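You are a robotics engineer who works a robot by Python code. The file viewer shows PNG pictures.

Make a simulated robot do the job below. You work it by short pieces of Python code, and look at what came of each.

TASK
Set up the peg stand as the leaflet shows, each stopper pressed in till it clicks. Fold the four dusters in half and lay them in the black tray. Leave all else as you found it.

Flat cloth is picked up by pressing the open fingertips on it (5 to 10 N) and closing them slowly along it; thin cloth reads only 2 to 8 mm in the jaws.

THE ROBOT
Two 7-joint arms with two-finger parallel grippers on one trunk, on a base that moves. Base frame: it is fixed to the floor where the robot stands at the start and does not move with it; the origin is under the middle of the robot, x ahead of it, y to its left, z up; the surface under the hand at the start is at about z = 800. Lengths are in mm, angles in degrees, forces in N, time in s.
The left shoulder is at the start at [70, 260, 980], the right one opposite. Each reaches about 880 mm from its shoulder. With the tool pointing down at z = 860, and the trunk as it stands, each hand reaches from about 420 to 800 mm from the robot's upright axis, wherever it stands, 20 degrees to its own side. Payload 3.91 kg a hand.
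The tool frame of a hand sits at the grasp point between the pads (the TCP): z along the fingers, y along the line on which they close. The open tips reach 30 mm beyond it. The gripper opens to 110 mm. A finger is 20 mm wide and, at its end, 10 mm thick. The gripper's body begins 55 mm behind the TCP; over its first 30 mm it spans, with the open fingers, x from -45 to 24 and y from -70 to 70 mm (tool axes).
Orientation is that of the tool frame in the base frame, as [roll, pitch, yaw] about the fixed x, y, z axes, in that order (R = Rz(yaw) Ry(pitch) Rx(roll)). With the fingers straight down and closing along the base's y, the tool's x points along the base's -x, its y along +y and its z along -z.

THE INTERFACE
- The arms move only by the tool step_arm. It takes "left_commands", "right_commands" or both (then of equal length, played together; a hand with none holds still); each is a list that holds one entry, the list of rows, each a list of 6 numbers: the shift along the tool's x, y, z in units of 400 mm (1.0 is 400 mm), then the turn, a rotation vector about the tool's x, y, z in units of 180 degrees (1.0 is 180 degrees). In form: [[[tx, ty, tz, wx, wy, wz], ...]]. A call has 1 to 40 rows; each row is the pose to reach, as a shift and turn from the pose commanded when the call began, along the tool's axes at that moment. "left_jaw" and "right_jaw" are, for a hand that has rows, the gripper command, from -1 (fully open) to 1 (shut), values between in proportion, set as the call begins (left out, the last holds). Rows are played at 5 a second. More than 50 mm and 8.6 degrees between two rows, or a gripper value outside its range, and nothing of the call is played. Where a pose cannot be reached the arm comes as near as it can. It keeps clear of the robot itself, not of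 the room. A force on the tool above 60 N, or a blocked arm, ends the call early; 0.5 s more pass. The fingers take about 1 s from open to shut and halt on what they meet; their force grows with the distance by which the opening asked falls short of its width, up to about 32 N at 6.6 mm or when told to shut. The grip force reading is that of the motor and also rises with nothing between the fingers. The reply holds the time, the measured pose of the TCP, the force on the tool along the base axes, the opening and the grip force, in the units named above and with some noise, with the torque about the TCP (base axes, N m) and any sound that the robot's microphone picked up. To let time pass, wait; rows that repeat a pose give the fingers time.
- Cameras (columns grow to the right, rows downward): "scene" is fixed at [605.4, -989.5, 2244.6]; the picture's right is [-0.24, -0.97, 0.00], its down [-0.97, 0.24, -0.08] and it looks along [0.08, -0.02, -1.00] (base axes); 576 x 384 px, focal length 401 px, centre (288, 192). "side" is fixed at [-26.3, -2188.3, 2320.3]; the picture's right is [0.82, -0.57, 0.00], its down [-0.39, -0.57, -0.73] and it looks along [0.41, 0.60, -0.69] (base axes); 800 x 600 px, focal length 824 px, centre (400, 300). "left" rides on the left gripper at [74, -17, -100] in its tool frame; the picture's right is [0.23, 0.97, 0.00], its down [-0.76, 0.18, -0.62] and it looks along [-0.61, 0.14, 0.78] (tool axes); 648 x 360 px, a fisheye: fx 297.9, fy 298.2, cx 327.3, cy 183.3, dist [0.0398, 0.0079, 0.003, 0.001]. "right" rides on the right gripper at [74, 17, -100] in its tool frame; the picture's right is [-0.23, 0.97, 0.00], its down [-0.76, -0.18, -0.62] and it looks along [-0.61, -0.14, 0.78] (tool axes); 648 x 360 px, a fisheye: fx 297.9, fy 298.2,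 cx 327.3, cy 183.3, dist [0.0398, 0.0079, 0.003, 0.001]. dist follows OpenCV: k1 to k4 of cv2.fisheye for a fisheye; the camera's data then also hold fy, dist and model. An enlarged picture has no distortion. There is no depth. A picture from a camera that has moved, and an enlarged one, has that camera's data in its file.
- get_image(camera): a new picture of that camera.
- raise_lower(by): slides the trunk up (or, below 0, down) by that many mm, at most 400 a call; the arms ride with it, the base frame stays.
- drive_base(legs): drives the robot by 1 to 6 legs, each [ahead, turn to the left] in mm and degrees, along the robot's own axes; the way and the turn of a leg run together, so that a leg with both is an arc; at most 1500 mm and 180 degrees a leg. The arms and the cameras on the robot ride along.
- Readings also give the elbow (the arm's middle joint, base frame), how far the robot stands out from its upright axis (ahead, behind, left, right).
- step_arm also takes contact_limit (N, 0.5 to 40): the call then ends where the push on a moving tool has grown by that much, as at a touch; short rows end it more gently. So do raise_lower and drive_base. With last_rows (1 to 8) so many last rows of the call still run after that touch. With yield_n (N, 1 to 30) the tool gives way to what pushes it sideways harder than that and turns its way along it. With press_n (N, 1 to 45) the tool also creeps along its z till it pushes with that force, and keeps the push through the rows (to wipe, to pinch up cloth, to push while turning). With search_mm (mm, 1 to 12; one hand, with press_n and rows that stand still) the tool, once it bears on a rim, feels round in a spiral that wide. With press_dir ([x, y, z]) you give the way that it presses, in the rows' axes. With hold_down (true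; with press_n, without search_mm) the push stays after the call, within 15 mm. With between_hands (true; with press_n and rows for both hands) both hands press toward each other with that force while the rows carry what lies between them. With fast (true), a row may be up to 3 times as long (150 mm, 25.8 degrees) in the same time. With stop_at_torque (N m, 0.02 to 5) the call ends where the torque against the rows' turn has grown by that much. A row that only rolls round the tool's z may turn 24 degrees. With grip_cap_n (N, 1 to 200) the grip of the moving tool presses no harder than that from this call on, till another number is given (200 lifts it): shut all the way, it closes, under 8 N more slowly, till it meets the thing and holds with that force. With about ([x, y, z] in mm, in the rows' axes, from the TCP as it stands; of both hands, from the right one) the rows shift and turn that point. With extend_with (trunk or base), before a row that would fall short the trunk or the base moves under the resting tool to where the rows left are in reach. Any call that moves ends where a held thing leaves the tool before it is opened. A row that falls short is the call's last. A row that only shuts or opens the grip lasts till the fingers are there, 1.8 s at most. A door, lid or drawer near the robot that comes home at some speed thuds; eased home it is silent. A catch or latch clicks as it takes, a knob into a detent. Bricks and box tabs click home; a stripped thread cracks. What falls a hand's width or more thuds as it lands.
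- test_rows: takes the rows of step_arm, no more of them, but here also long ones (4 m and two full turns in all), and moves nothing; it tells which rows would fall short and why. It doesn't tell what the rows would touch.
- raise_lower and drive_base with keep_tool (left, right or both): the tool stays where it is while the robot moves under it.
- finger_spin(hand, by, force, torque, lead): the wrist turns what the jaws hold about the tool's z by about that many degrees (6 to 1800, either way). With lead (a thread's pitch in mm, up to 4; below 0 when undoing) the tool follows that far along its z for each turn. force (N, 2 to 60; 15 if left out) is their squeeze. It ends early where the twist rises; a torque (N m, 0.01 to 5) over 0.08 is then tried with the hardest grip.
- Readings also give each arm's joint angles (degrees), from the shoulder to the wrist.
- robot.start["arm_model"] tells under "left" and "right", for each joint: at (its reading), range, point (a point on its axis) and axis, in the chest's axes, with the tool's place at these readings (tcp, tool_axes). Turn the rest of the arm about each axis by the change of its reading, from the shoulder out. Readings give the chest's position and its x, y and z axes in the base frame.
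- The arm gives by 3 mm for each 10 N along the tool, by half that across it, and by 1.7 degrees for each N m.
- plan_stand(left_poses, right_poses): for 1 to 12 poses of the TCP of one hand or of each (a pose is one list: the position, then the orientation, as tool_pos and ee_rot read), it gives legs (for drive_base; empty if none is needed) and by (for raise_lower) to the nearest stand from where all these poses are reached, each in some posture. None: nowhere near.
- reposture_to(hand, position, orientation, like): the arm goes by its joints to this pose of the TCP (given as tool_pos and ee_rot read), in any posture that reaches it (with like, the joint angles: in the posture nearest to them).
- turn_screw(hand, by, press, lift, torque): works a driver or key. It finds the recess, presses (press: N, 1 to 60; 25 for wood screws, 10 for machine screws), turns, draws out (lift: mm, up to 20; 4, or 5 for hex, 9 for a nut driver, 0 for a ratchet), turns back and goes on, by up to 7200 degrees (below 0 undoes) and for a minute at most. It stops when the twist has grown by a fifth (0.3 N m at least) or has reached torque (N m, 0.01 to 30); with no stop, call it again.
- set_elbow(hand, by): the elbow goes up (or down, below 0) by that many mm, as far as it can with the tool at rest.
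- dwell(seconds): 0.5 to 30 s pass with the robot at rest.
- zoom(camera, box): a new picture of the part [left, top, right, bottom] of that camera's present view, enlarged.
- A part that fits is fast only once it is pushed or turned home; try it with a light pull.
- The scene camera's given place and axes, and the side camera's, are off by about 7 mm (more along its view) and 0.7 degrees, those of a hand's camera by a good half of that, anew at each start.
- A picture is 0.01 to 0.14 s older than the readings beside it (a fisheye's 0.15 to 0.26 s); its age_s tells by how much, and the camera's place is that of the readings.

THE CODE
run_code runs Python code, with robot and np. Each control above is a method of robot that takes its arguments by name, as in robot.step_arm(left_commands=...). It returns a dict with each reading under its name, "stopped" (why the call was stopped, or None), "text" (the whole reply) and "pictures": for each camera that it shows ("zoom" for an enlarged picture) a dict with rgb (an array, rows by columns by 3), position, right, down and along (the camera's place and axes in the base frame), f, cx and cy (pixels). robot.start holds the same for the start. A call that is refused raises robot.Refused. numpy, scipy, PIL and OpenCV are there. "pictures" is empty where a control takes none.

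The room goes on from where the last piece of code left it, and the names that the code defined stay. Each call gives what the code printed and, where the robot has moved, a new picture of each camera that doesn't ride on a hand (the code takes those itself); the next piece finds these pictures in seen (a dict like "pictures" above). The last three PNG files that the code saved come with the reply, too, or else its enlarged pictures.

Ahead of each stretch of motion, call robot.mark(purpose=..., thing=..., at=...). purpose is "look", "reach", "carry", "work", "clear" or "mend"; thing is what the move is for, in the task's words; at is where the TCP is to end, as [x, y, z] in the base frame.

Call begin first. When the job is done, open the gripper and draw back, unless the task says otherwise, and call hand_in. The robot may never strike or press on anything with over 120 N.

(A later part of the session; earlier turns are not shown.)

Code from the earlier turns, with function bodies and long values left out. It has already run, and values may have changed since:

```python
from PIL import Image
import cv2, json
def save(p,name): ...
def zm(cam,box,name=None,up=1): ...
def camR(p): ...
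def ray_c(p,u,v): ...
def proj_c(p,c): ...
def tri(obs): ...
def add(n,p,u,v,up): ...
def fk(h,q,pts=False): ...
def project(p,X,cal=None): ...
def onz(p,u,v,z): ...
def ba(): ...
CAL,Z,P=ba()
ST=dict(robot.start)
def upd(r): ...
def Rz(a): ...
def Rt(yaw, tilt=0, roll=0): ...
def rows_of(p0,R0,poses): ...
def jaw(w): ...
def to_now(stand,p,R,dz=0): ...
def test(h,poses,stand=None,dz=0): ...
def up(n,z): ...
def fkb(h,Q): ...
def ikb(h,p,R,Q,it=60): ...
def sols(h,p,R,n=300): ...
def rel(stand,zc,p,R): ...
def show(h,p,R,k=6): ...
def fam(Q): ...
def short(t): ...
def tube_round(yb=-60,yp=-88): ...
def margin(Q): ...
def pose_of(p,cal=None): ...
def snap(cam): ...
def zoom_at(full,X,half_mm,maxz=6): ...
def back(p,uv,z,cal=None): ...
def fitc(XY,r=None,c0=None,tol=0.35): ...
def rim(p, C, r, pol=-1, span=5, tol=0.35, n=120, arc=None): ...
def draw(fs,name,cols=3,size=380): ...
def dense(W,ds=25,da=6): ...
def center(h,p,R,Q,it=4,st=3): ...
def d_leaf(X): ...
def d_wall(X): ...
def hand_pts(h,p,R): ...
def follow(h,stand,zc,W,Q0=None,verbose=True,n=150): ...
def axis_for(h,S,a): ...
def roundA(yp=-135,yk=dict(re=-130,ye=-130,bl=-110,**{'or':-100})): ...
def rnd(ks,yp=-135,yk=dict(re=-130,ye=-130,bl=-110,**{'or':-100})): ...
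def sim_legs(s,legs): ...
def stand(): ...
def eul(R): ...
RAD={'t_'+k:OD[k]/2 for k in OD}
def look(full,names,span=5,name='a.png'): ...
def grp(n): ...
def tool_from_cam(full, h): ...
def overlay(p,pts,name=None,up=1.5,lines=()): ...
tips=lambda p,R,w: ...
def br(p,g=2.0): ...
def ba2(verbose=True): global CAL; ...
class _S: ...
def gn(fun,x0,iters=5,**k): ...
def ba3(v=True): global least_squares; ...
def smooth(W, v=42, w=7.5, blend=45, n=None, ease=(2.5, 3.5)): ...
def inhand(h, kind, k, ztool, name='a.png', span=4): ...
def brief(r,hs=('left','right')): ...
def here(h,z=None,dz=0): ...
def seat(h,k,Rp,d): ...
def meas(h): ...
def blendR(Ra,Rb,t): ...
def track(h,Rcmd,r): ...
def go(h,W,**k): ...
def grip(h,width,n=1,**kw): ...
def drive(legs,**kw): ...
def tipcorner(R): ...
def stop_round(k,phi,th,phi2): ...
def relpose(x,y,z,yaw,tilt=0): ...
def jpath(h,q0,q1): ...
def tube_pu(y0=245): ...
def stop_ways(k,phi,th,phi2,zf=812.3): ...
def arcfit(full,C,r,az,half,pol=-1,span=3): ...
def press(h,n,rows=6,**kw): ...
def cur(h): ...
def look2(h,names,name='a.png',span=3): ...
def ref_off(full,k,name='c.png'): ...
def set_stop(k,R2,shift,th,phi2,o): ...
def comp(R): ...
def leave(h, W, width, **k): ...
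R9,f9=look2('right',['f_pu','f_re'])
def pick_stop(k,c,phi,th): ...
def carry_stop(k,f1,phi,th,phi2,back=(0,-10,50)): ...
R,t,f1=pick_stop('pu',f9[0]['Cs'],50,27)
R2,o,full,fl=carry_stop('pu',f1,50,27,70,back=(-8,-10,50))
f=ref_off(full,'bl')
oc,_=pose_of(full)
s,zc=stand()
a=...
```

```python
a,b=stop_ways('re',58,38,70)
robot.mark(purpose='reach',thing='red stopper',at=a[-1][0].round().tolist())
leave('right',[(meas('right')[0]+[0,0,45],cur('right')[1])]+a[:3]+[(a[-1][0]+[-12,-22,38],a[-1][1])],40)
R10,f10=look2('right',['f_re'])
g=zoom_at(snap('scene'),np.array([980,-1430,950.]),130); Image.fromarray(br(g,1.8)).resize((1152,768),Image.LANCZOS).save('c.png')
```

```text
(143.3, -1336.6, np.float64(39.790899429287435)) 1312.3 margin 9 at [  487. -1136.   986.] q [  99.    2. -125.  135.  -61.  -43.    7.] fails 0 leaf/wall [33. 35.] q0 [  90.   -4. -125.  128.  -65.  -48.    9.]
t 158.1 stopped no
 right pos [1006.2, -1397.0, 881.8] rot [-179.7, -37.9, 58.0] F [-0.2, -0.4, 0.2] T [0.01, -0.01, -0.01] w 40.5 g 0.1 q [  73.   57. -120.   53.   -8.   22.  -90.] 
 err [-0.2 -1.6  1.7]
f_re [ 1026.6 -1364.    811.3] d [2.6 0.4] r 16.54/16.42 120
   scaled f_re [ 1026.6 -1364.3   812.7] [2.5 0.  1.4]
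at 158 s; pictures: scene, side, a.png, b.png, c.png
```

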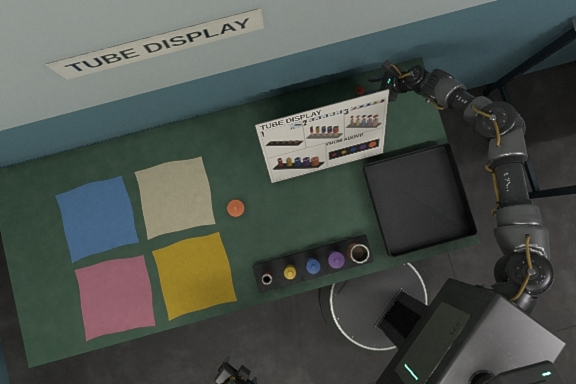

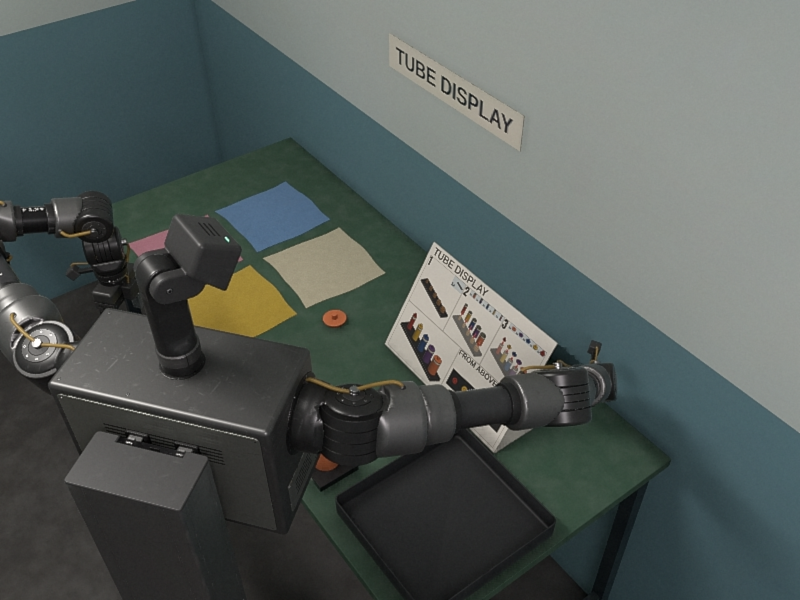

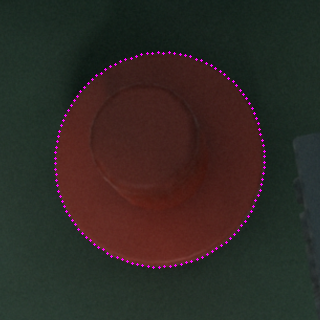

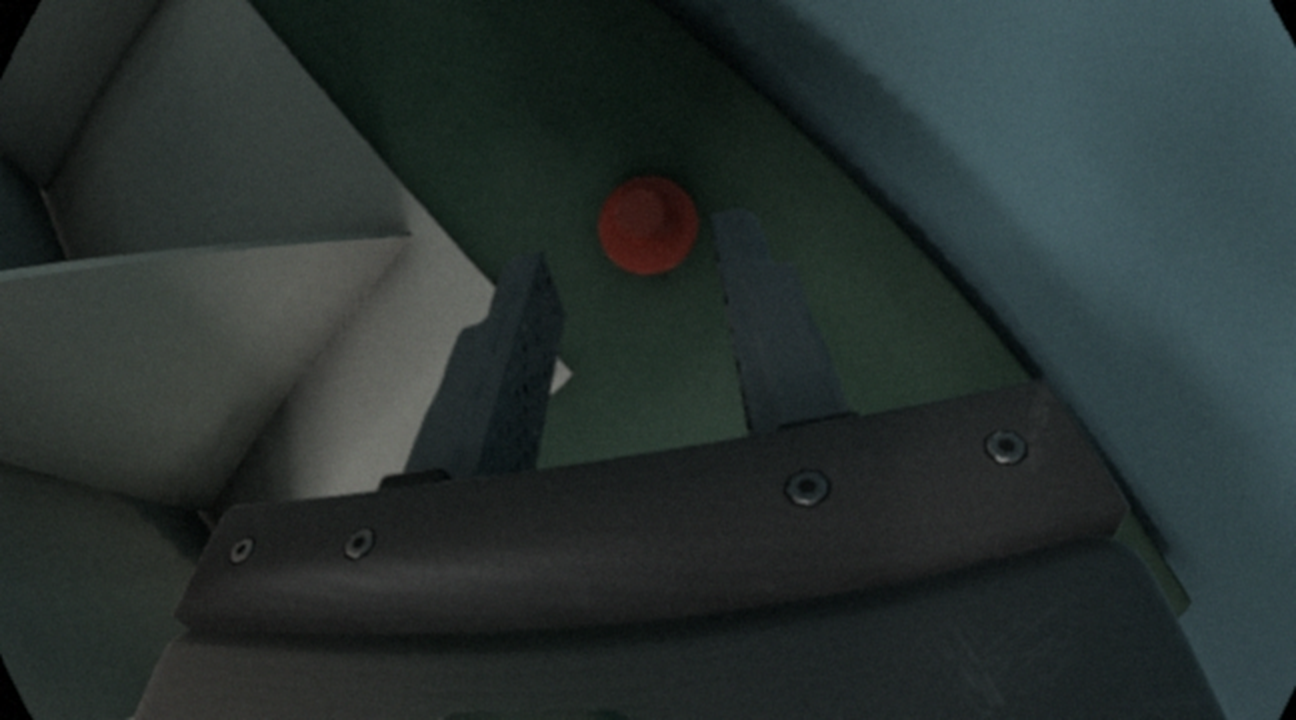

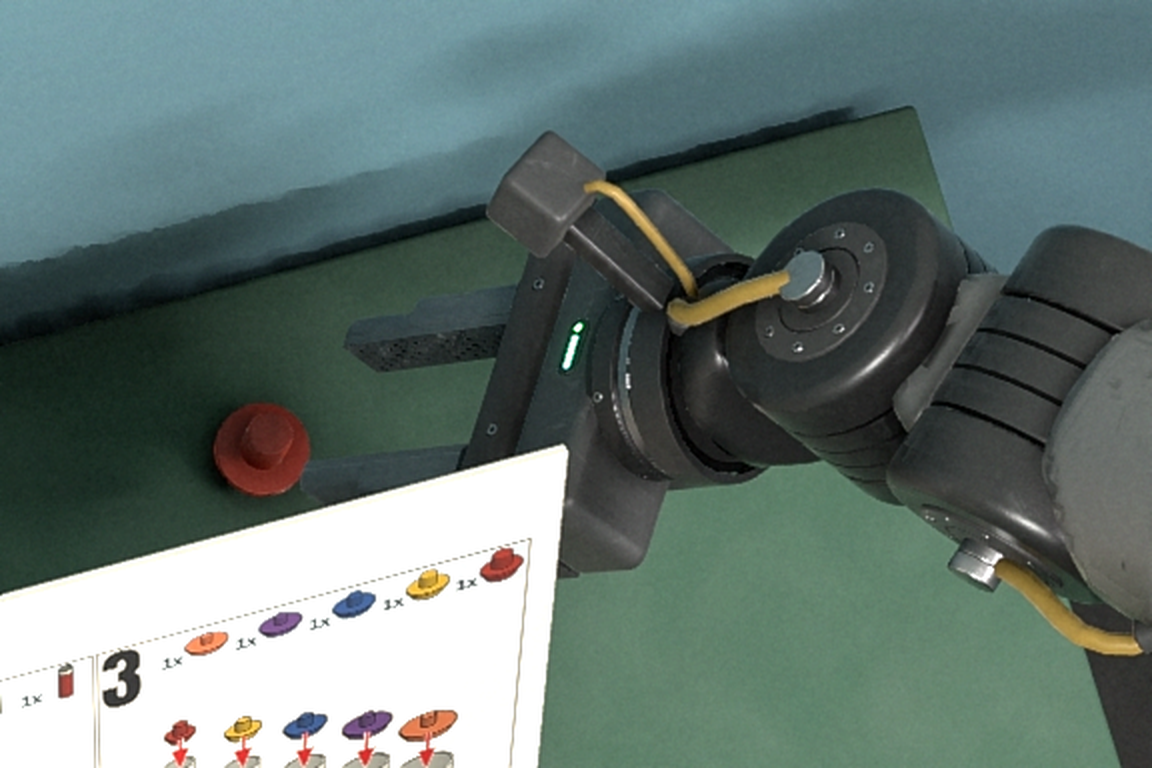

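```python
R,t,f1=pick_stop('re',np.array([1025.5,-1365.7,811.3]),58,38)
R2,o,full,fl=carry_stop('re',f1,58,38,70,back=(-12,-22,45))
print(P['m_re'])
m=arcfit(full,P['m_re'],RAD['m_re']+.05,250,25,-1,2.5); draw([m],'c.png',1,450)
```

```text
t 159.8 stopped no
 right pos [1019.1, -1377.1, 842.3] rot [-179.8, -37.9, 58.0] F [0.1, -0.6, 0.1] T [0.07, 0.0, 0.01] w 40.5 g 0.0 q [  64.   48. -117.   36.   -4.   28.  -88.] 
 err [ 0.3 -0.7  0.5] rows 6
t 161.0 stopped no
 right pos [1019.1, -1376.6, 841.9] rot [179.9, -38.0, 58.2] F [0.0, -0.2, 0.1] T [0.02, 0.0, 0.0] w 14.3 g 27.6 q [  64.   48. -117.   36.   -4.   28.  -88.] {'left_mean force': [0.02, -0.06, -0.19], 'right_mean force': [-0.09, -0.33, 0.03]}
arc [ 1026.8 -1364.6   811.3] d [1.3 1.1] rms 0.06 n 54 free [ 1026.7 -1364.9] 16.87
(144.9, -1334.5, np.float64(39.798968759277535)) 1312.8 margin 13 at [ 441. -892.  976.] q [ 78. -10. -99.  87. -62. -45. -34.] fails 0 leaf/wall [33. 26.] q0 [  66.   52. -114.   42.   -8.   25.  -92.]
t 167.1 stopped no
 right pos [441.6, -889.8, 963.7] rot [180.0, -38.1, 69.9] F [-0.2, -0.3, -0.2] T [0.03, -0.01, -0.02] w 14.3 g 27.5 q [  86.  -13. -112.   86.  -53.  -38.  -26.] 
 err [ 0.9  2.4 -0.4] rows 28
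arc [ 446.6 -876.1  933.1] d [-0.1  0.4] rms 0.03 n 59 free [ 446.7 -875.8] 16.24
[ 445.8 -878.9  909.7]
arc [ 446.3 -878.6  909.7] d [0.5 0.3] rms 0.10 n 37 free [ 446.4 -878.3] 16.36
at 167 s; pictures: scene, side, b.png, a.png, c.png
```

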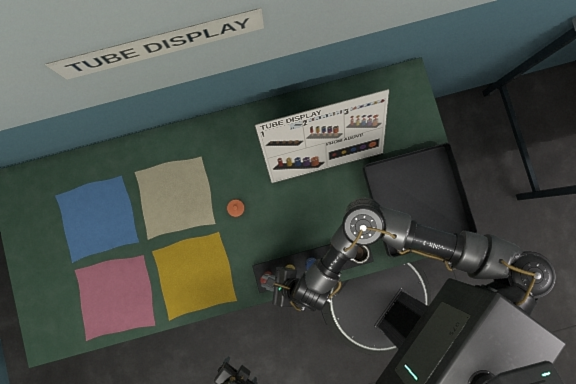

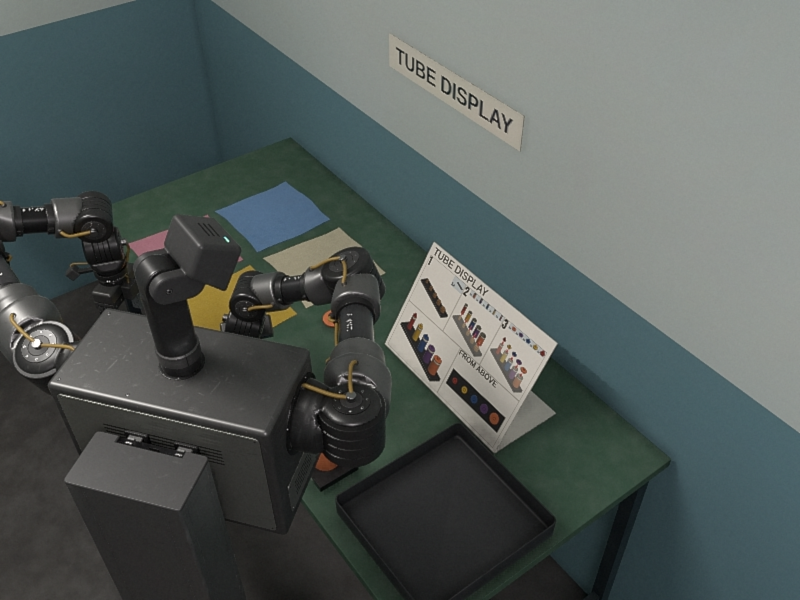

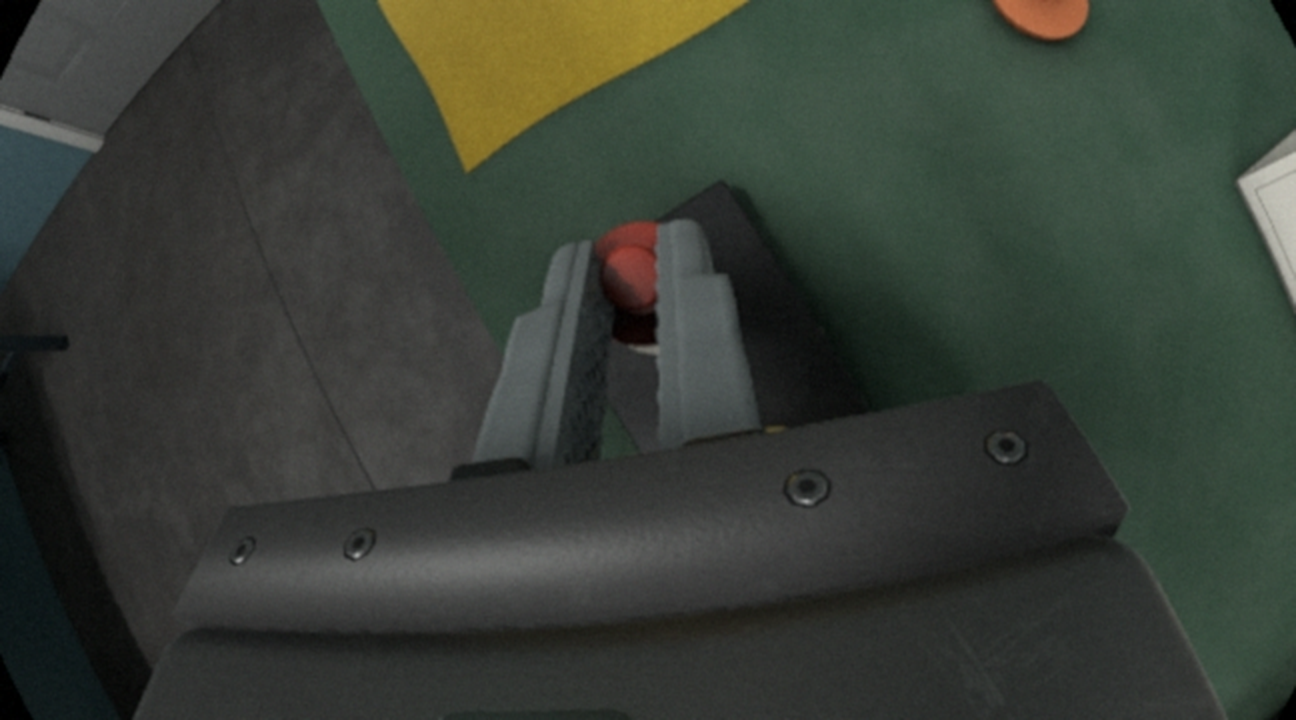

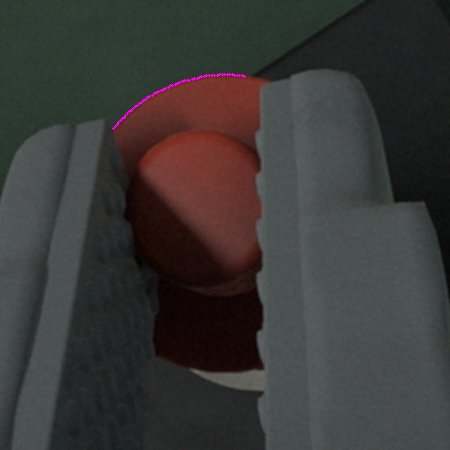

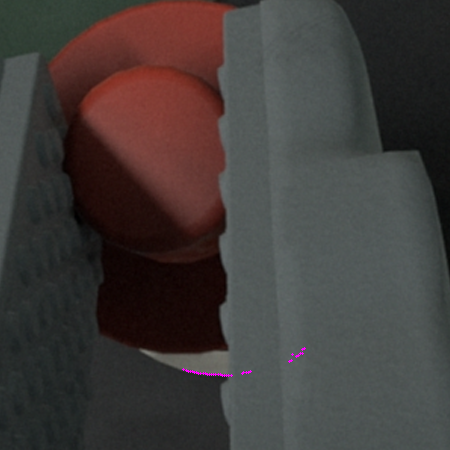

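```python
r=set_stop('re',R2,np.array([-0.4,-2.6]),26,70,o)
z=zoom_at(snap('right'),P['m_re'],25); Image.fromarray(br(z,1.6)).save('a.png')
```

```text
t 169.1 stopped stopped in row 7 (right hand): the force on the tool changed by as much as was asked; the commanded pose now l
 right pos [441.2, -892.5, 944.0] rot [180.0, -38.1, 69.9] F [-0.1, -0.3, -0.2] T [0.04, -0.01, -0.01] w 14.3 g 27.5 q [  84.  -13. -114.   85.  -51.  -39.  -28.] 
 err [-0.  -0.1  7.1] rows 7
flange z at touch 913.4
t 170.7 stopped no
 right pos [441.1, -892.4, 942.2] rot [180.0, -39.3, 69.7] F [-0.4, -4.7, 29.5] T [0.29, -0.17, -0.03] w 14.3 g 27.3 q [  83.  -13. -114.   85.  -49.  -40.  -29.] {'left_mean force': [0.07, -0.06, -0.27], 'right_mean force': [-0.48, -3.37, 21.1], 'heard': 'snap'}
flange z 911.6 heard snap
at 171 s; pictures: scene, side, a.png
```

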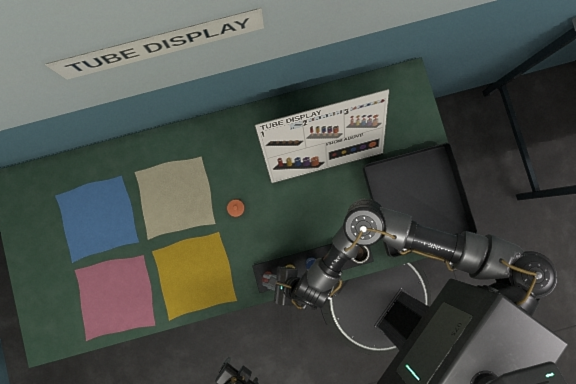

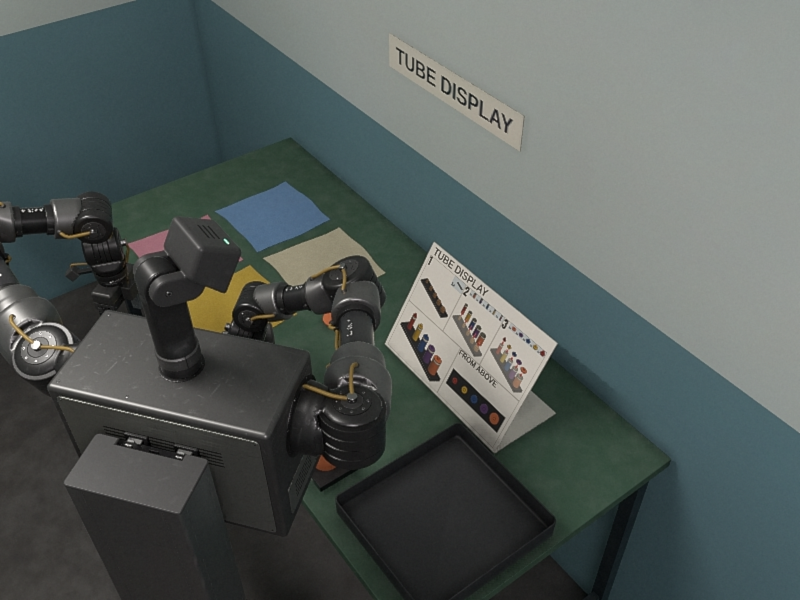

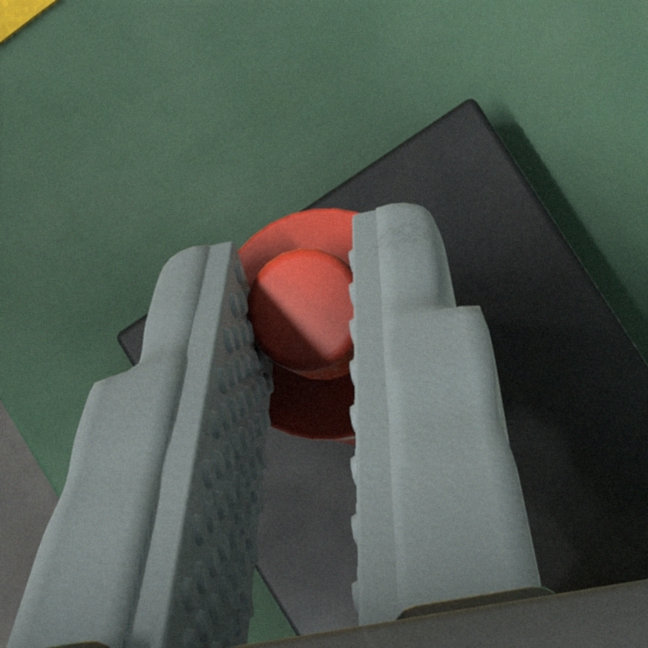

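```python
pk=relpose(520,-140,1030,110)
C=(90,-620,1.5)
Ro=Rt(112); Rm_=Rt(100)
follow('right',C,1310,[(np.array([90,-620,0])+Rz(1.5)@np.array([520,-140,1030]),Rt(111.5)),(up('k_or',900),Ro),(up('k_or',842),Ro),(up('k_or',930),Ro),((580,-1150,985),Rm_),(up('m_or',985),Rm_),(up('m_or',935),Rm_)],n=60)
robot.mark(purpose='clear',thing='red stopper',at=pk[0].round().tolist())
leave('right',[(meas('right')[0]+[0,-5,50],cur('right')[1]),pk],40)
def legs_to(T,back=False):
    s0=stand()[0]; az=np.degrees(np.arctan2(T[1]-s0[1],T[0]-s0[0])); d=np.hypot(T[0]-s0[0],T[1]-s0[1])
    if back: az-=180; d=-d
    w=lambda a:(a+180)%360-180
    return [[0,round(w(az-s0[2]),1)],[round(d),0],[0,round(w(T[2]-az),1)]]
robot.mark(purpose='reach',thing='orange stopper',at=up('k_or',842).round().tolist())
lg=legs_to(C); print(lg); drive(lg)
```

```text
(90, -620, 1.5) 1310 margin 8 at [  455. -1199.   985.] q [ 107.   85. -122.  105.  -76.   -2.   10.] fails 0 leaf/wall [ 98. 294.] q0 [ 107.   15. -122.  101.  -60.   11.   64.]
(142.7, -1337.8, np.float64(39.798968759277535)) 1312.2 margin 11 at [ 442. -890.  937.] q [  80.  -12. -111.   83.  -50.  -41.  -33.] fails 0 leaf/wall [201. 323.] q0 [  80.  -12. -111.   83.  -50.  -41.  -33.]
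t 175.3 stopped no
 right pos [631.7, -1115.7, 1028.3] rot [179.9, 0.2, -30.3] F [-0.2, -0.2, 0.1] T [0.02, -0.03, 0.0] w 40.5 g 0.1 q [ 102.   18. -114.  101.  -68.    8.   62.] 
 err [-0.1 -3.2 -1.7]
[[0, np.float64(54.6)], [717, 0], [0, np.float64(-92.9)]]
t 186.0 stopped no
 left pos [510.7, -217.5, 1049.4] rot [180.0, 0.1, 91.0] F [0.1, -0.3, -0.2] T [0.03, 0.02, 0.0] w 88.4 g 0.3 q [ 110.   59. -119.  120.  -75.    4.   58.]
 right pos [600.5, -760.3, 1028.2] rot [179.9, 0.1, -69.3] F [-0.3, -0.2, 0.1] T [0.03, -0.02, -0.02] w 40.5 g 0.1 q [ 102.   18. -114.  101.  -68.    8.   62.] 
 base [84.7, -620.6, 0.7] [84.7, -623.2, 1311.8]
at 186 s; pictures: scene, side
```

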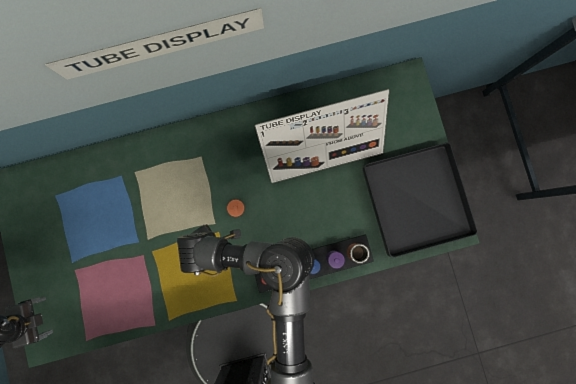

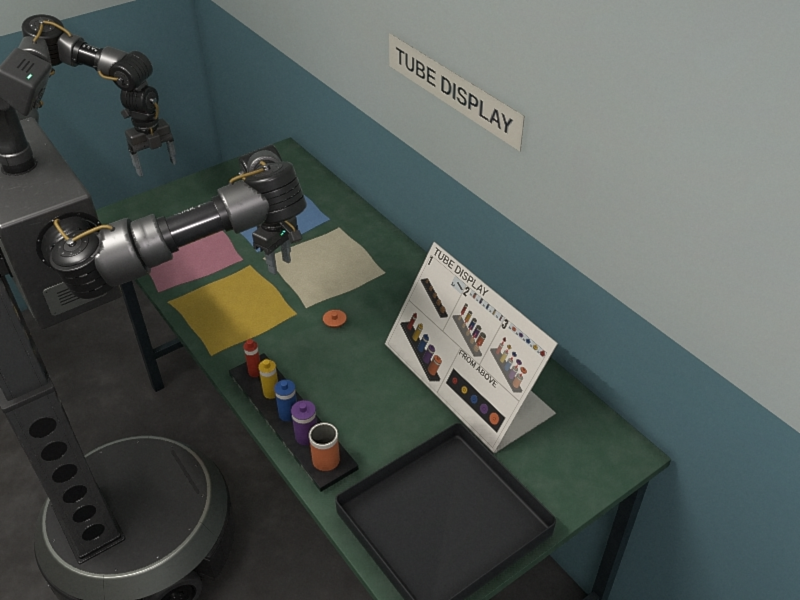

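```python
fm=look(snap('scene'),['m_or'],span=2.5,name=None)
print(test('right',[(up('k_or',900),Ro),(up('k_or',842),Ro),(up('k_or',930),Ro),((580,-1150,985),Rm_),(up('m_or',985),Rm_),(up('m_or',930),Rm_)]))
go('right',[(up('k_or',930),Ro),(up('k_or',880),Ro)],v=35,ease=(2.5,4.5))
R11,f11=look2('right',['f_or'])
c=(f11[0]['Cs']+f11[0]['C'])/2; assert np.linalg.norm((c-P['f_or'])[:2])<3
go('right',[(np.r_[c[:2],860],Ro),(np.r_[c[:2],842.2],Ro)],v=14,blend=8,ease=(2,3.5))
r=grip('right',0,grip_cap_n=28); assert 12<r['right_width']<16.5
full=snap('right'); f1=arcfit(full,np.r_[c[:2],811.3],RAD['f_or']+.15,112,30,0,2); o=Rm_@Ro.T@(f1['C']-meas('right')[0]); print(o)
b=up('m_or',912.5)-o
robot.mark(purpose='carry',thing='orange stopper',at=b.round().tolist())
go('right',[(np.r_[c[:2],930],Ro),((590,-1140,988),Rt(103)),(b+[0,0,46],Rm_),(b+[0,0,21],Rm_)],blend=40,ease=(3,6))
full=snap('right'); Image.fromarray(full['rgb']).resize((1296,720),Image.LANCZOS).save('b.png')
m=arcfit(full,P['m_or'],30.05,280,55,-1,2.5); draw([f1,m],'c.png',2,450); print(meas('right')[0]+o)
g=zoom_at(snap('side'),P['m_or']+[0,0,0],50); Image.fromarray(br(g,1.5)).save('a.png')
```

```text
m_or [  454.7 -1198.4   909.7] d [-0.   0.1] r 30.11/30.00 120
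every row is in reach
t 188.2 stopped no
 right pos [707.2, -820.1, 879.7] rot [-179.9, -0.1, -68.2] F [-0.1, -0.3, 0.1] T [0.04, 0.0, 0.0] w 40.5 g 0.1 q [  85.   12. -124.   60.  -57.   12.   32.] 
 err [ 0.7  0.6 -0.3] rows 9
f_or [ 704.8 -821.7  811.3] d [-1.9 -1. ] r 30.09/30.42 114
   scaled f_or [ 704.8 -820.9  809.4] [-1.9 -0.2 -1.8]
t 189.6 stopped no
 right pos [704.4, -821.1, 843.0] rot [180.0, -0.1, -67.7] F [-0.2, -0.2, 0.3] T [0.02, -0.02, -0.01] w 40.5 g 0.0 q [  82.   10. -127.   55.  -53.   13.   31.] 
 err [-0.4  0.2  0.8] rows 5
t 190.7 stopped no
 right pos [704.4, -821.6, 842.5] rot [180.0, -0.1, -67.7] F [-0.5, -0.3, 1.1] T [-0.01, 0.0, -0.01] w 14.6 g 18.0 q [  81.   10. -127.   55.  -53.   13.   31.] {'left_mean force': [0.13, -0.2, -0.25], 'right_mean force': [-0.24, -0.14, 0.39]}
arc [ 701.1 -819.2  811.3] d [-3.7  2.1] rms 0.18 n 18 free [ 702.1 -821.7] 33.25
[ -2.7   3.  -31.2]
t 194.8 stopped no
 right pos [457.0, -1201.8, 964.1] rot [179.9, 0.3, -80.0] F [-0.3, -0.2, 0.3] T [0.02, -0.03, -0.01] w 14.3 g 23.0 q [ 103.   82. -124.  101.  -69.   -2.   10.] 
 err [-0.4 -0.2 -0.6] rows 18
arc [  454.7 -1192.2   909.7] d [-0.   6.3] rms 0.27 n 17 free [  454.3 -1190.4] 31.65
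[  454.3 -1198.8   932.9]
at 195 s; pictures: scene, side, b.png, c.png, a.png
```

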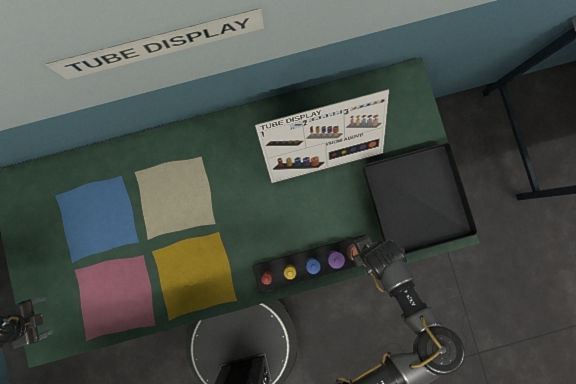

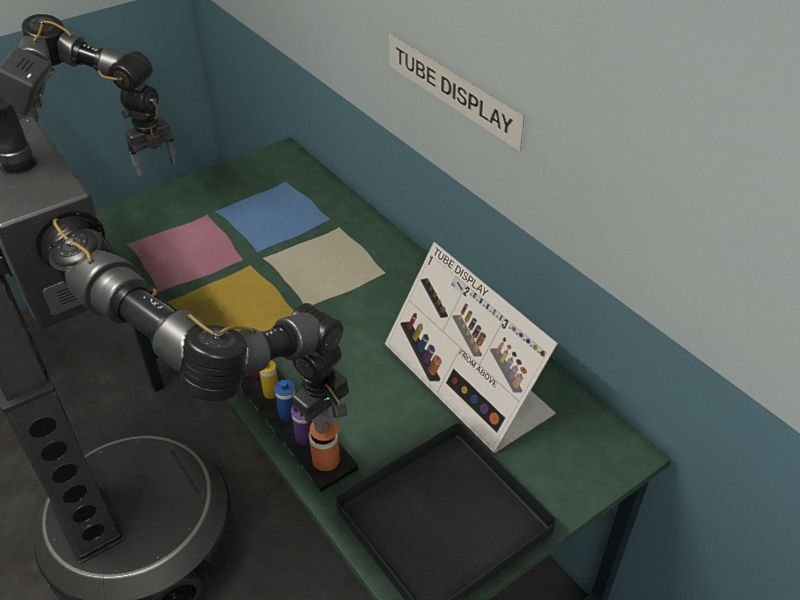

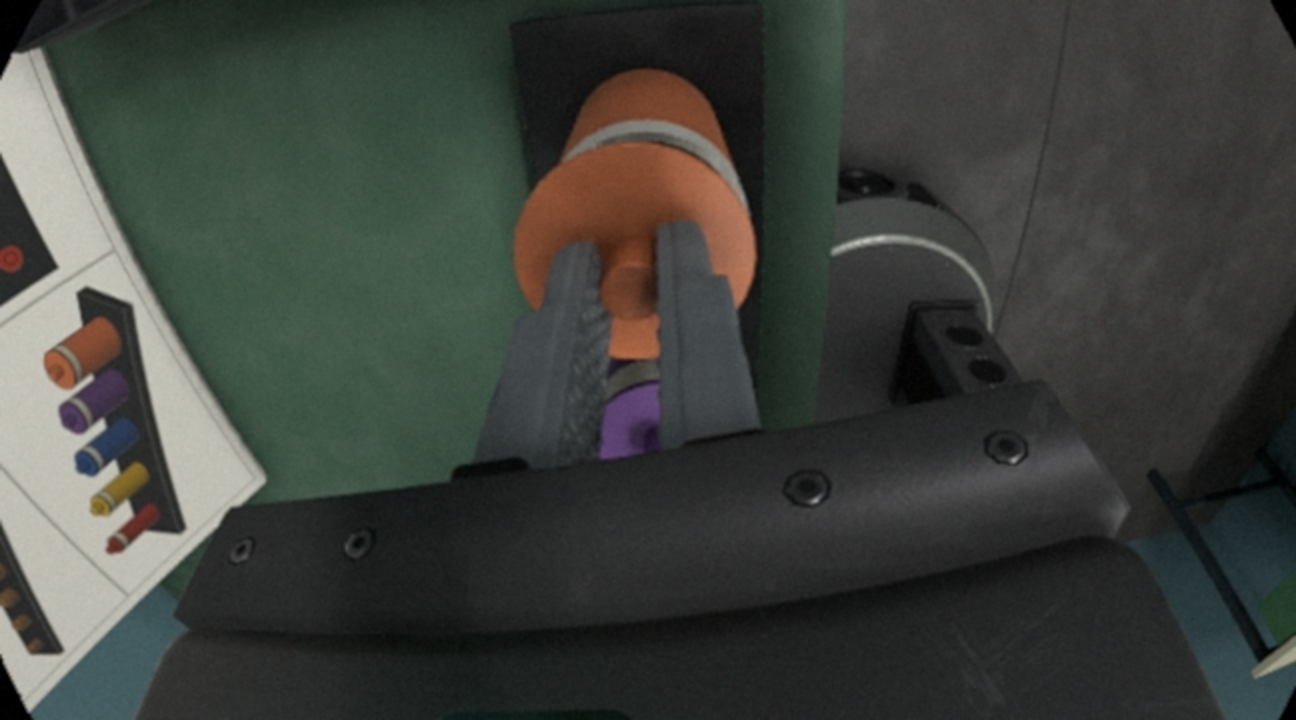

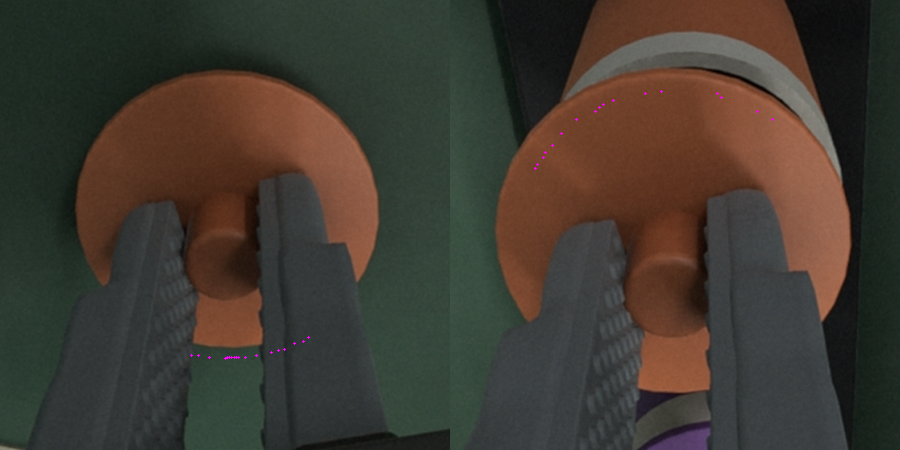

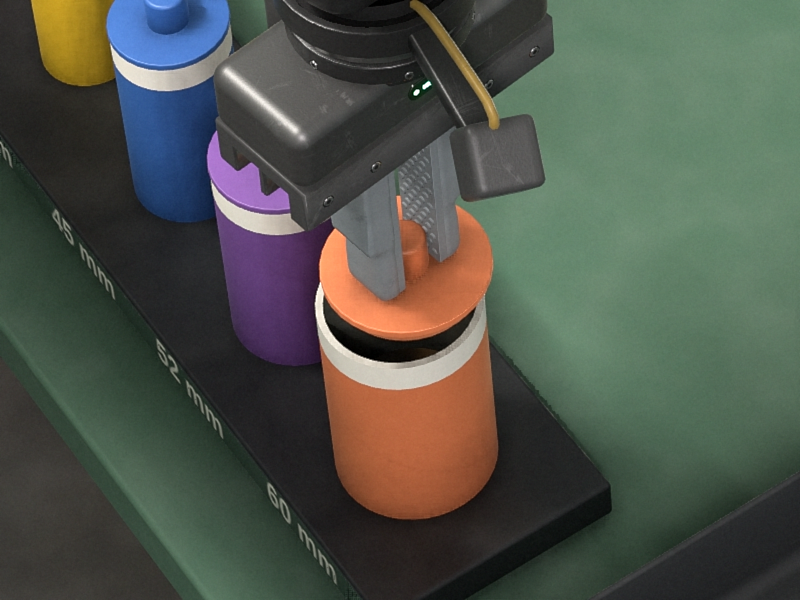

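```python
pm=meas('right')[0]; Cf=pm+[0,0,-31.2]
fl=arcfit(full,Cf,RAD['f_or']+.1,280,110,0,2)
fs_=rim(g,Cf,RAD['f_or'],0,3,0.3); print('side',fs_['C'],fs_['r'],fs_['n'])
m=arcfit(full,np.r_[P['m_or'][:2]+[-1,-1],909.7],30.05,280,40,-1,1.2); draw([fl,fs_,m],'c.png',3,430)
```

```text
arc [  453.6 -1203.3   932.9] d [-3.4 -1.5] rms 0.15 n 30 free [  453.7 -1203.5] 30.38
side [  456.  -1204.    932.9] 30.432809897052547 61
arc [  452.2 -1202.3   909.7] d [-1.5 -2.8] rms 0.09 n 31 free [  452.3 -1203.3] 29.09
at 195 s; pictures: c.png
```

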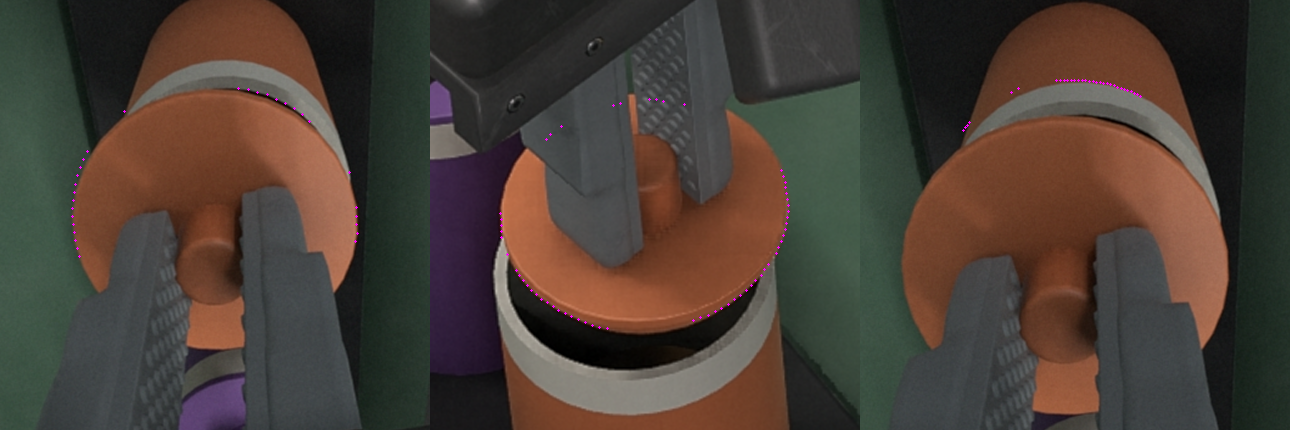

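```python
def circ(C,r,n=48): a=np.linspace(0,2*np.pi,n,endpoint=False); return np.array(C)+r*np.c_[np.cos(a),np.sin(a),0*a]
def ov(p,sets,up=1.5,gain=1.5):
    im=cv2.resize(br(p,gain),None,fx=up,fy=up,interpolation=cv2.INTER_CUBIC)
    for pts,col in sets:
        for q in project(p,pts)*up: cv2.circle(im,tuple(np.round(q-.5).astype(int).tolist()),2,col,-1)
    return im
zh=zoom_at(full,P['m_or']+[0,0,10],18)
sets=[(circ(Cf,30.4),(0,255,255)),(circ(P['m_or'],30),(255,0,255))]
Image.fromarray(ov(zh,sets,1.7)).save('a.png'); Image.fromarray(ov(g,sets,3)[480:1250,850:1600]).save('b.png')
print(full['position'],meas('right')[1].T@(full['position']-pm))
```

```text
[  451.7 -1277.7  1065.1] [  73.3   18.6 -101.4]
at 195 s; pictures: a.png, b.png
```

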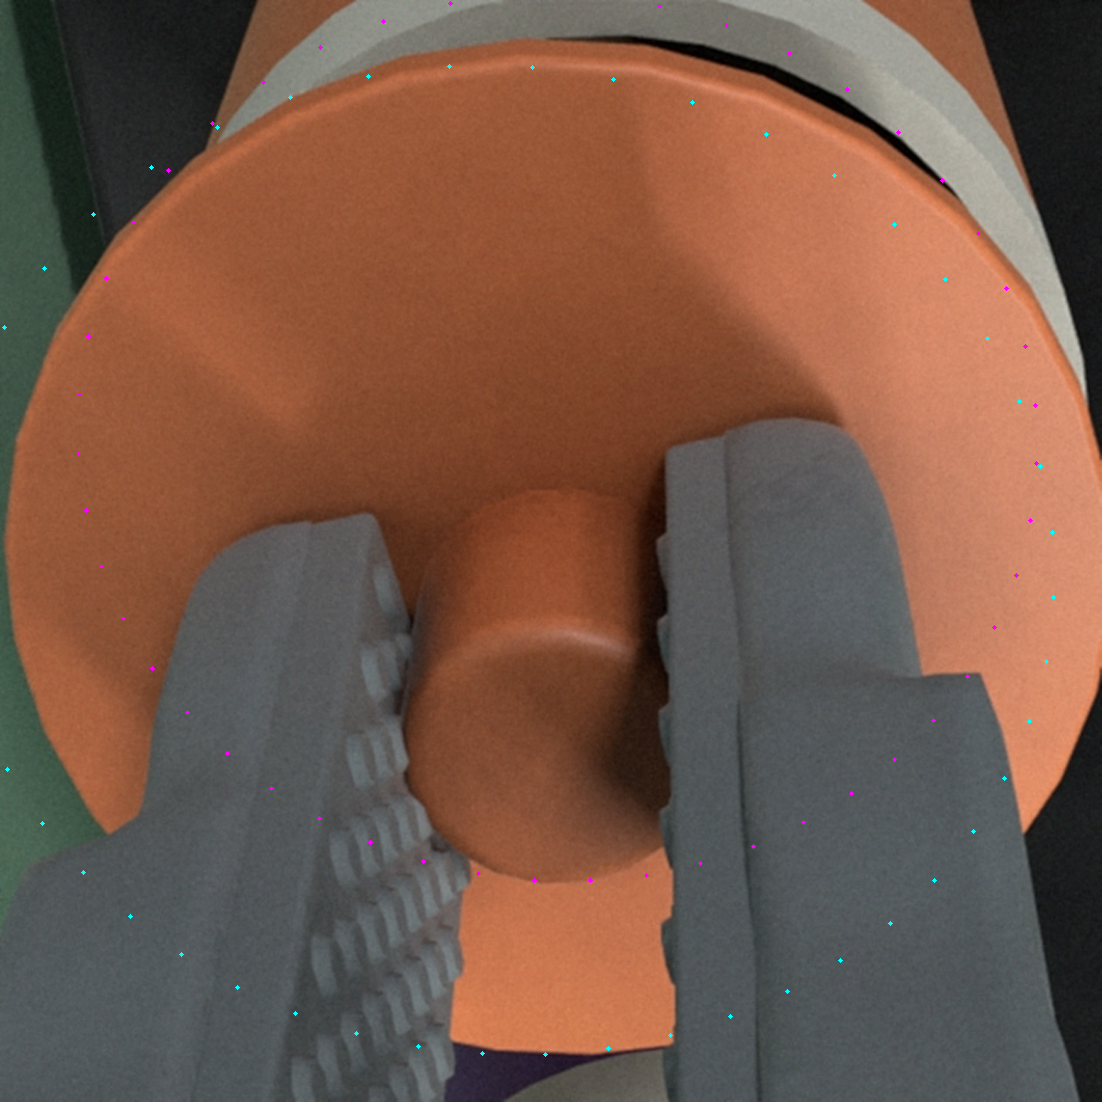

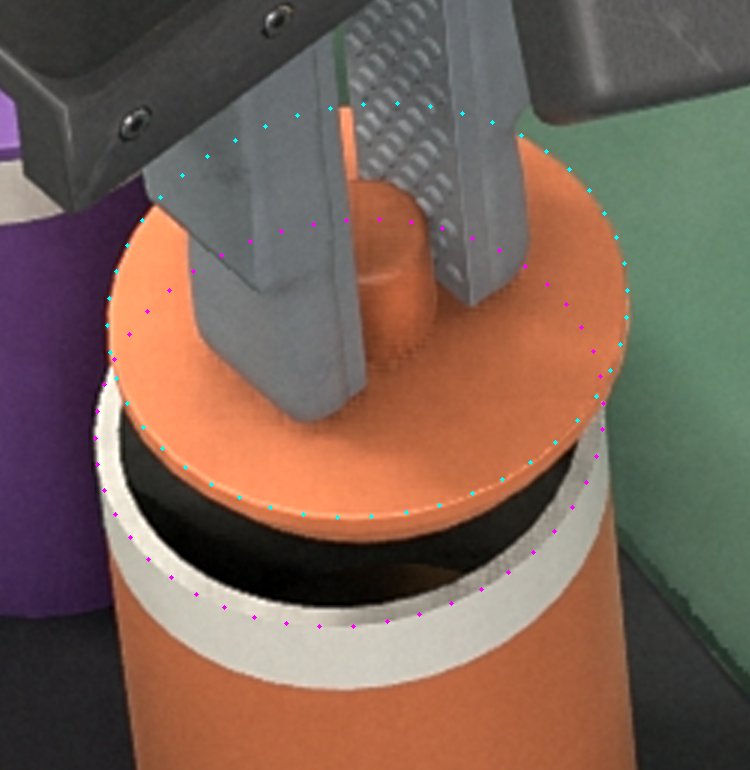

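```python
o=np.array([0,-0.3,-31.2])
r=set_stop('or',Rm_,P['m_or'][:2]-meas('right')[0][:2]-o[:2],0,100,o)
g=zoom_at(snap('side'),P['m_bl']+[0,-20,-20],130); Image.fromarray(br(g,1.5)).resize((1200,900),Image.LANCZOS).save('a.png')
```

```text
t 196.7 stopped stopped in row 7 (right hand): the force on the tool changed by as much as was asked; the commanded pose now l
 right pos [455.2, -1198.8, 943.7] rot [179.8, 0.4, -80.0] F [-0.1, -0.1, -0.3] T [0.0, -0.01, -0.01] w 14.3 g 24.0 q [  98.   81. -122.  101.  -66.   -3.   10.] {'heard': 'snap'}
 err [ 0.5 -0.6  6.2] rows 7
flange z at touch 912.5
t 198.3 stopped no
 right pos [454.6, -1197.5, 942.9] rot [-179.7, -0.5, -80.0] F [-1.5, -4.2, 29.8] T [-0.1, 0.1, -0.01] w 14.6 g 23.6 q [  98.   81. -122.  101.  -65.   -4.   10.] {'left_mean force': [0.12, -0.17, -0.37], 'right_mean force': [-1.38, -3.55, 21.15]}
flange z 911.6999999999999 heard None
at 198 s; pictures: scene, side, a.png
```

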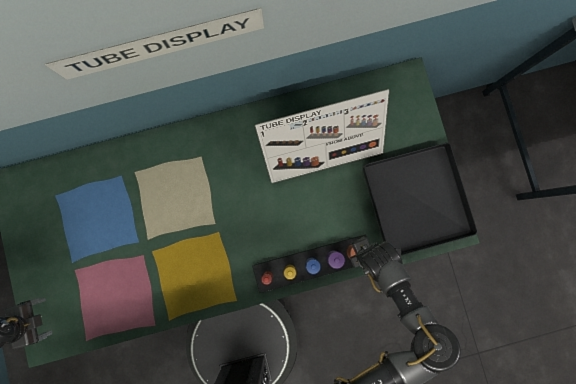

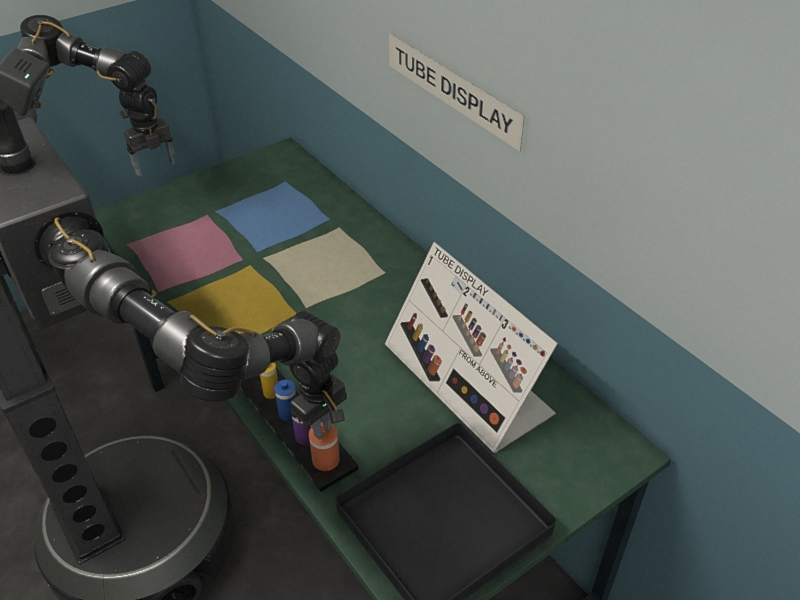

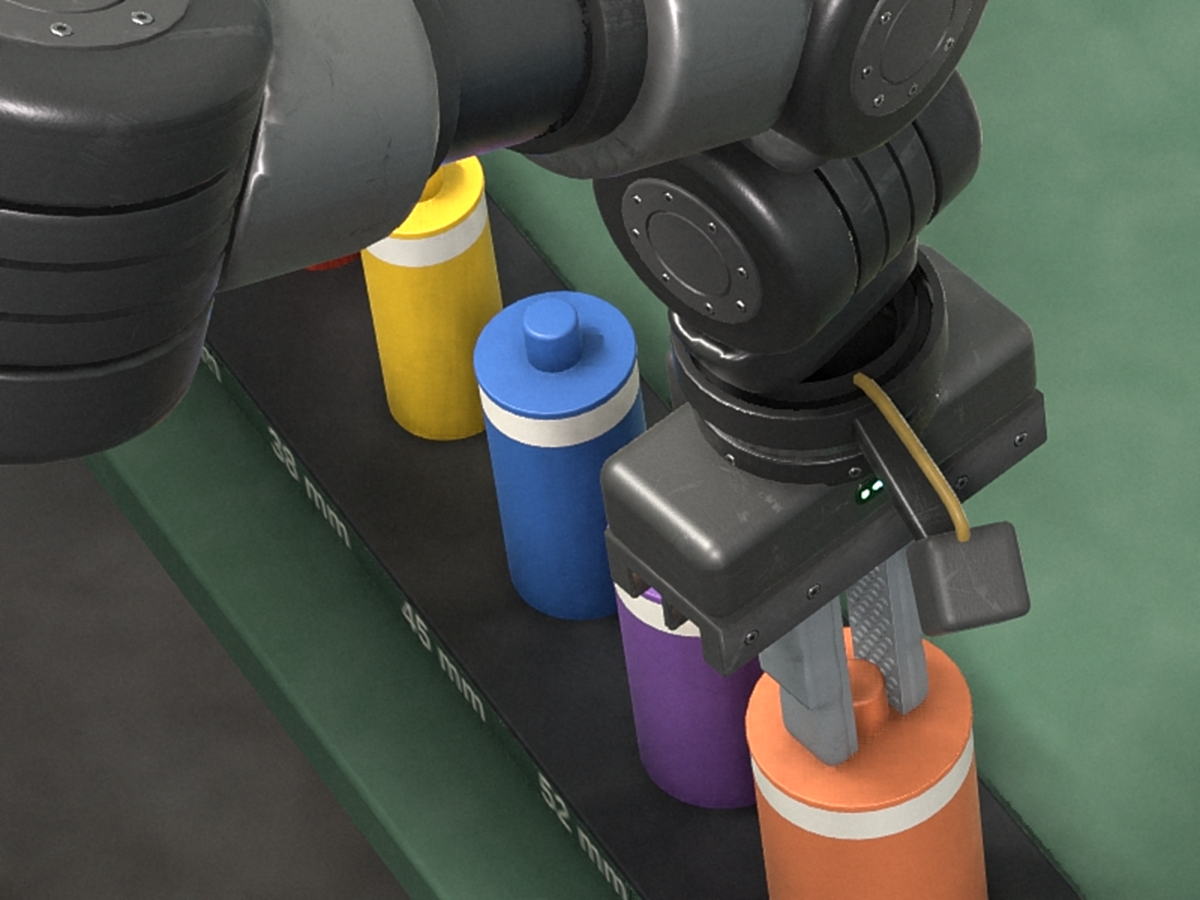

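```python
def ortho(p,box,z,res=1.0):
    x0,x1,y0,y1=box; xs=np.arange(x1,x0,-res); ys=np.arange(y1,y0,-res); X,Y=np.meshgrid(xs,ys,indexing='ij')
    uv=project(p,np.c_[X.ravel(),Y.ravel(),np.full(X.size,z)]).astype(np.float32)-.5
    return cv2.remap(p['rgb'],uv[:,0].reshape(X.shape),uv[:,1].reshape(X.shape),cv2.INTER_CUBIC),xs,ys
def outline(p,c,z=801.5,half=170):
    im,xs,ys=ortho(p,(c[0]-half,c[0]+half,c[1]-half,c[1]+half),z,0.5); f=cv2.GaussianBlur(im,(0,0),1.5).astype(float); ch=f/(f.sum(2,keepdims=True)+1)
    n=len(xs)//2; ref=np.median(ch[n-60:n+60,n-60:n+60].reshape(-1,3),0); tab=np.array([.27,.40,.33])
    m=(np.linalg.norm(ch-ref,axis=2)<0.6*np.linalg.norm(ch-tab,axis=2)).astype(np.uint8); m=cv2.morphologyEx(m,cv2.MORPH_OPEN,np.ones((3,3)))
    cs=cv2.findContours(m,cv2.RETR_EXTERNAL,cv2.CHAIN_APPROX_NONE)[0]; k=max(cs,key=cv2.contourArea)[:,0]
    return np.c_[xs[k[:,1]],ys[k[:,0]]],im
SC=snap('scene'); DU={}
for n,c in dict(ye=(507,-621),pk=(499,-330),be=(797,-613),bl=(790,-323)).items():
    p=zoom_at(SC,np.r_[c,800.],175); pts,im=outline(p,c); q=pts-c
    co={k:pts[(q@v).argmax()] for k,v in dict(nl=(-1,1),fl=(1,1),fr=(1,-1),nr=(-1,-1)).items()}
    ml=(co['nl']+co['fl'])/2; mr=(co['nr']+co['fr'])/2; u=(ml-mr)/np.linalg.norm(ml-mr); w=np.array([u[1],-u[0]])
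    band=pts[abs((pts-ml)@w)<20]; el=((band-mr)@u); eL=np.median(el[el>125]); eR=np.median(el[el<125])
    DU[n]=dict(co=co,pts=pts,L=mr+u*eL,R=mr+u*eR,u=u,w=w); print(n,{k:v.round().tolist() for k,v in co.items()},'L',DU[n]['L'],'R',DU[n]['R'],'ang',np.degrees(np.arctan2(w[1],w[0])).round(1),'area',cv2.contourArea(pts.astype(np.float32)))
TZ=zoom_at(SC,np.array([580,-1465,820.]),210)
im,xs,ys=ortho(TZ,(360,800,-1680,-1250),850,0.4); Image.fromarray(np.clip(im*2.5,0,255).astype(np.uint8)).save('a.png')
TS=zoom_at(snap('side'),np.array([580,-1465,820.]),210); im2,_,_=ortho(TS,(360,800,-1680,-1250),850,0.4); Image.fromarray(np.clip(im2*2.5,0,255).astype(np.uint8)).save('b.png')
```

```text
ye {'nl': [376.0, -502.0], 'fl': [627.0, -494.0], 'fr': [636.0, -742.0], 'nr': [386.0, -748.0]} L [ 501.5 -499. ] R [ 511.5 -752. ] ang 2.3 area 62058.375
pk {'nl': [377.0, -203.0], 'fl': [628.0, -212.0], 'fr': [621.0, -461.0], 'nr': [371.0, -450.0]} L [ 502.5 -209.3] R [ 495.8 -463. ] ang -1.5 area 62206.125
be {'nl': [672.0, -486.0], 'fl': [923.0, -491.0], 'fr': [920.0, -740.0], 'nr': [669.0, -736.0]} L [ 797.2 -490.4] R [ 794.7 -745. ] ang -0.6 area 62680.5
bl {'nl': [657.0, -206.0], 'fl': [906.0, -194.0], 'fr': [920.0, -442.0], 'nr': [670.0, -454.0]} L [ 781.6 -202. ] R [ 795.9 -454.9] ang 3.2 area 61884.625
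at 198 s; pictures: a.png, b.png
```

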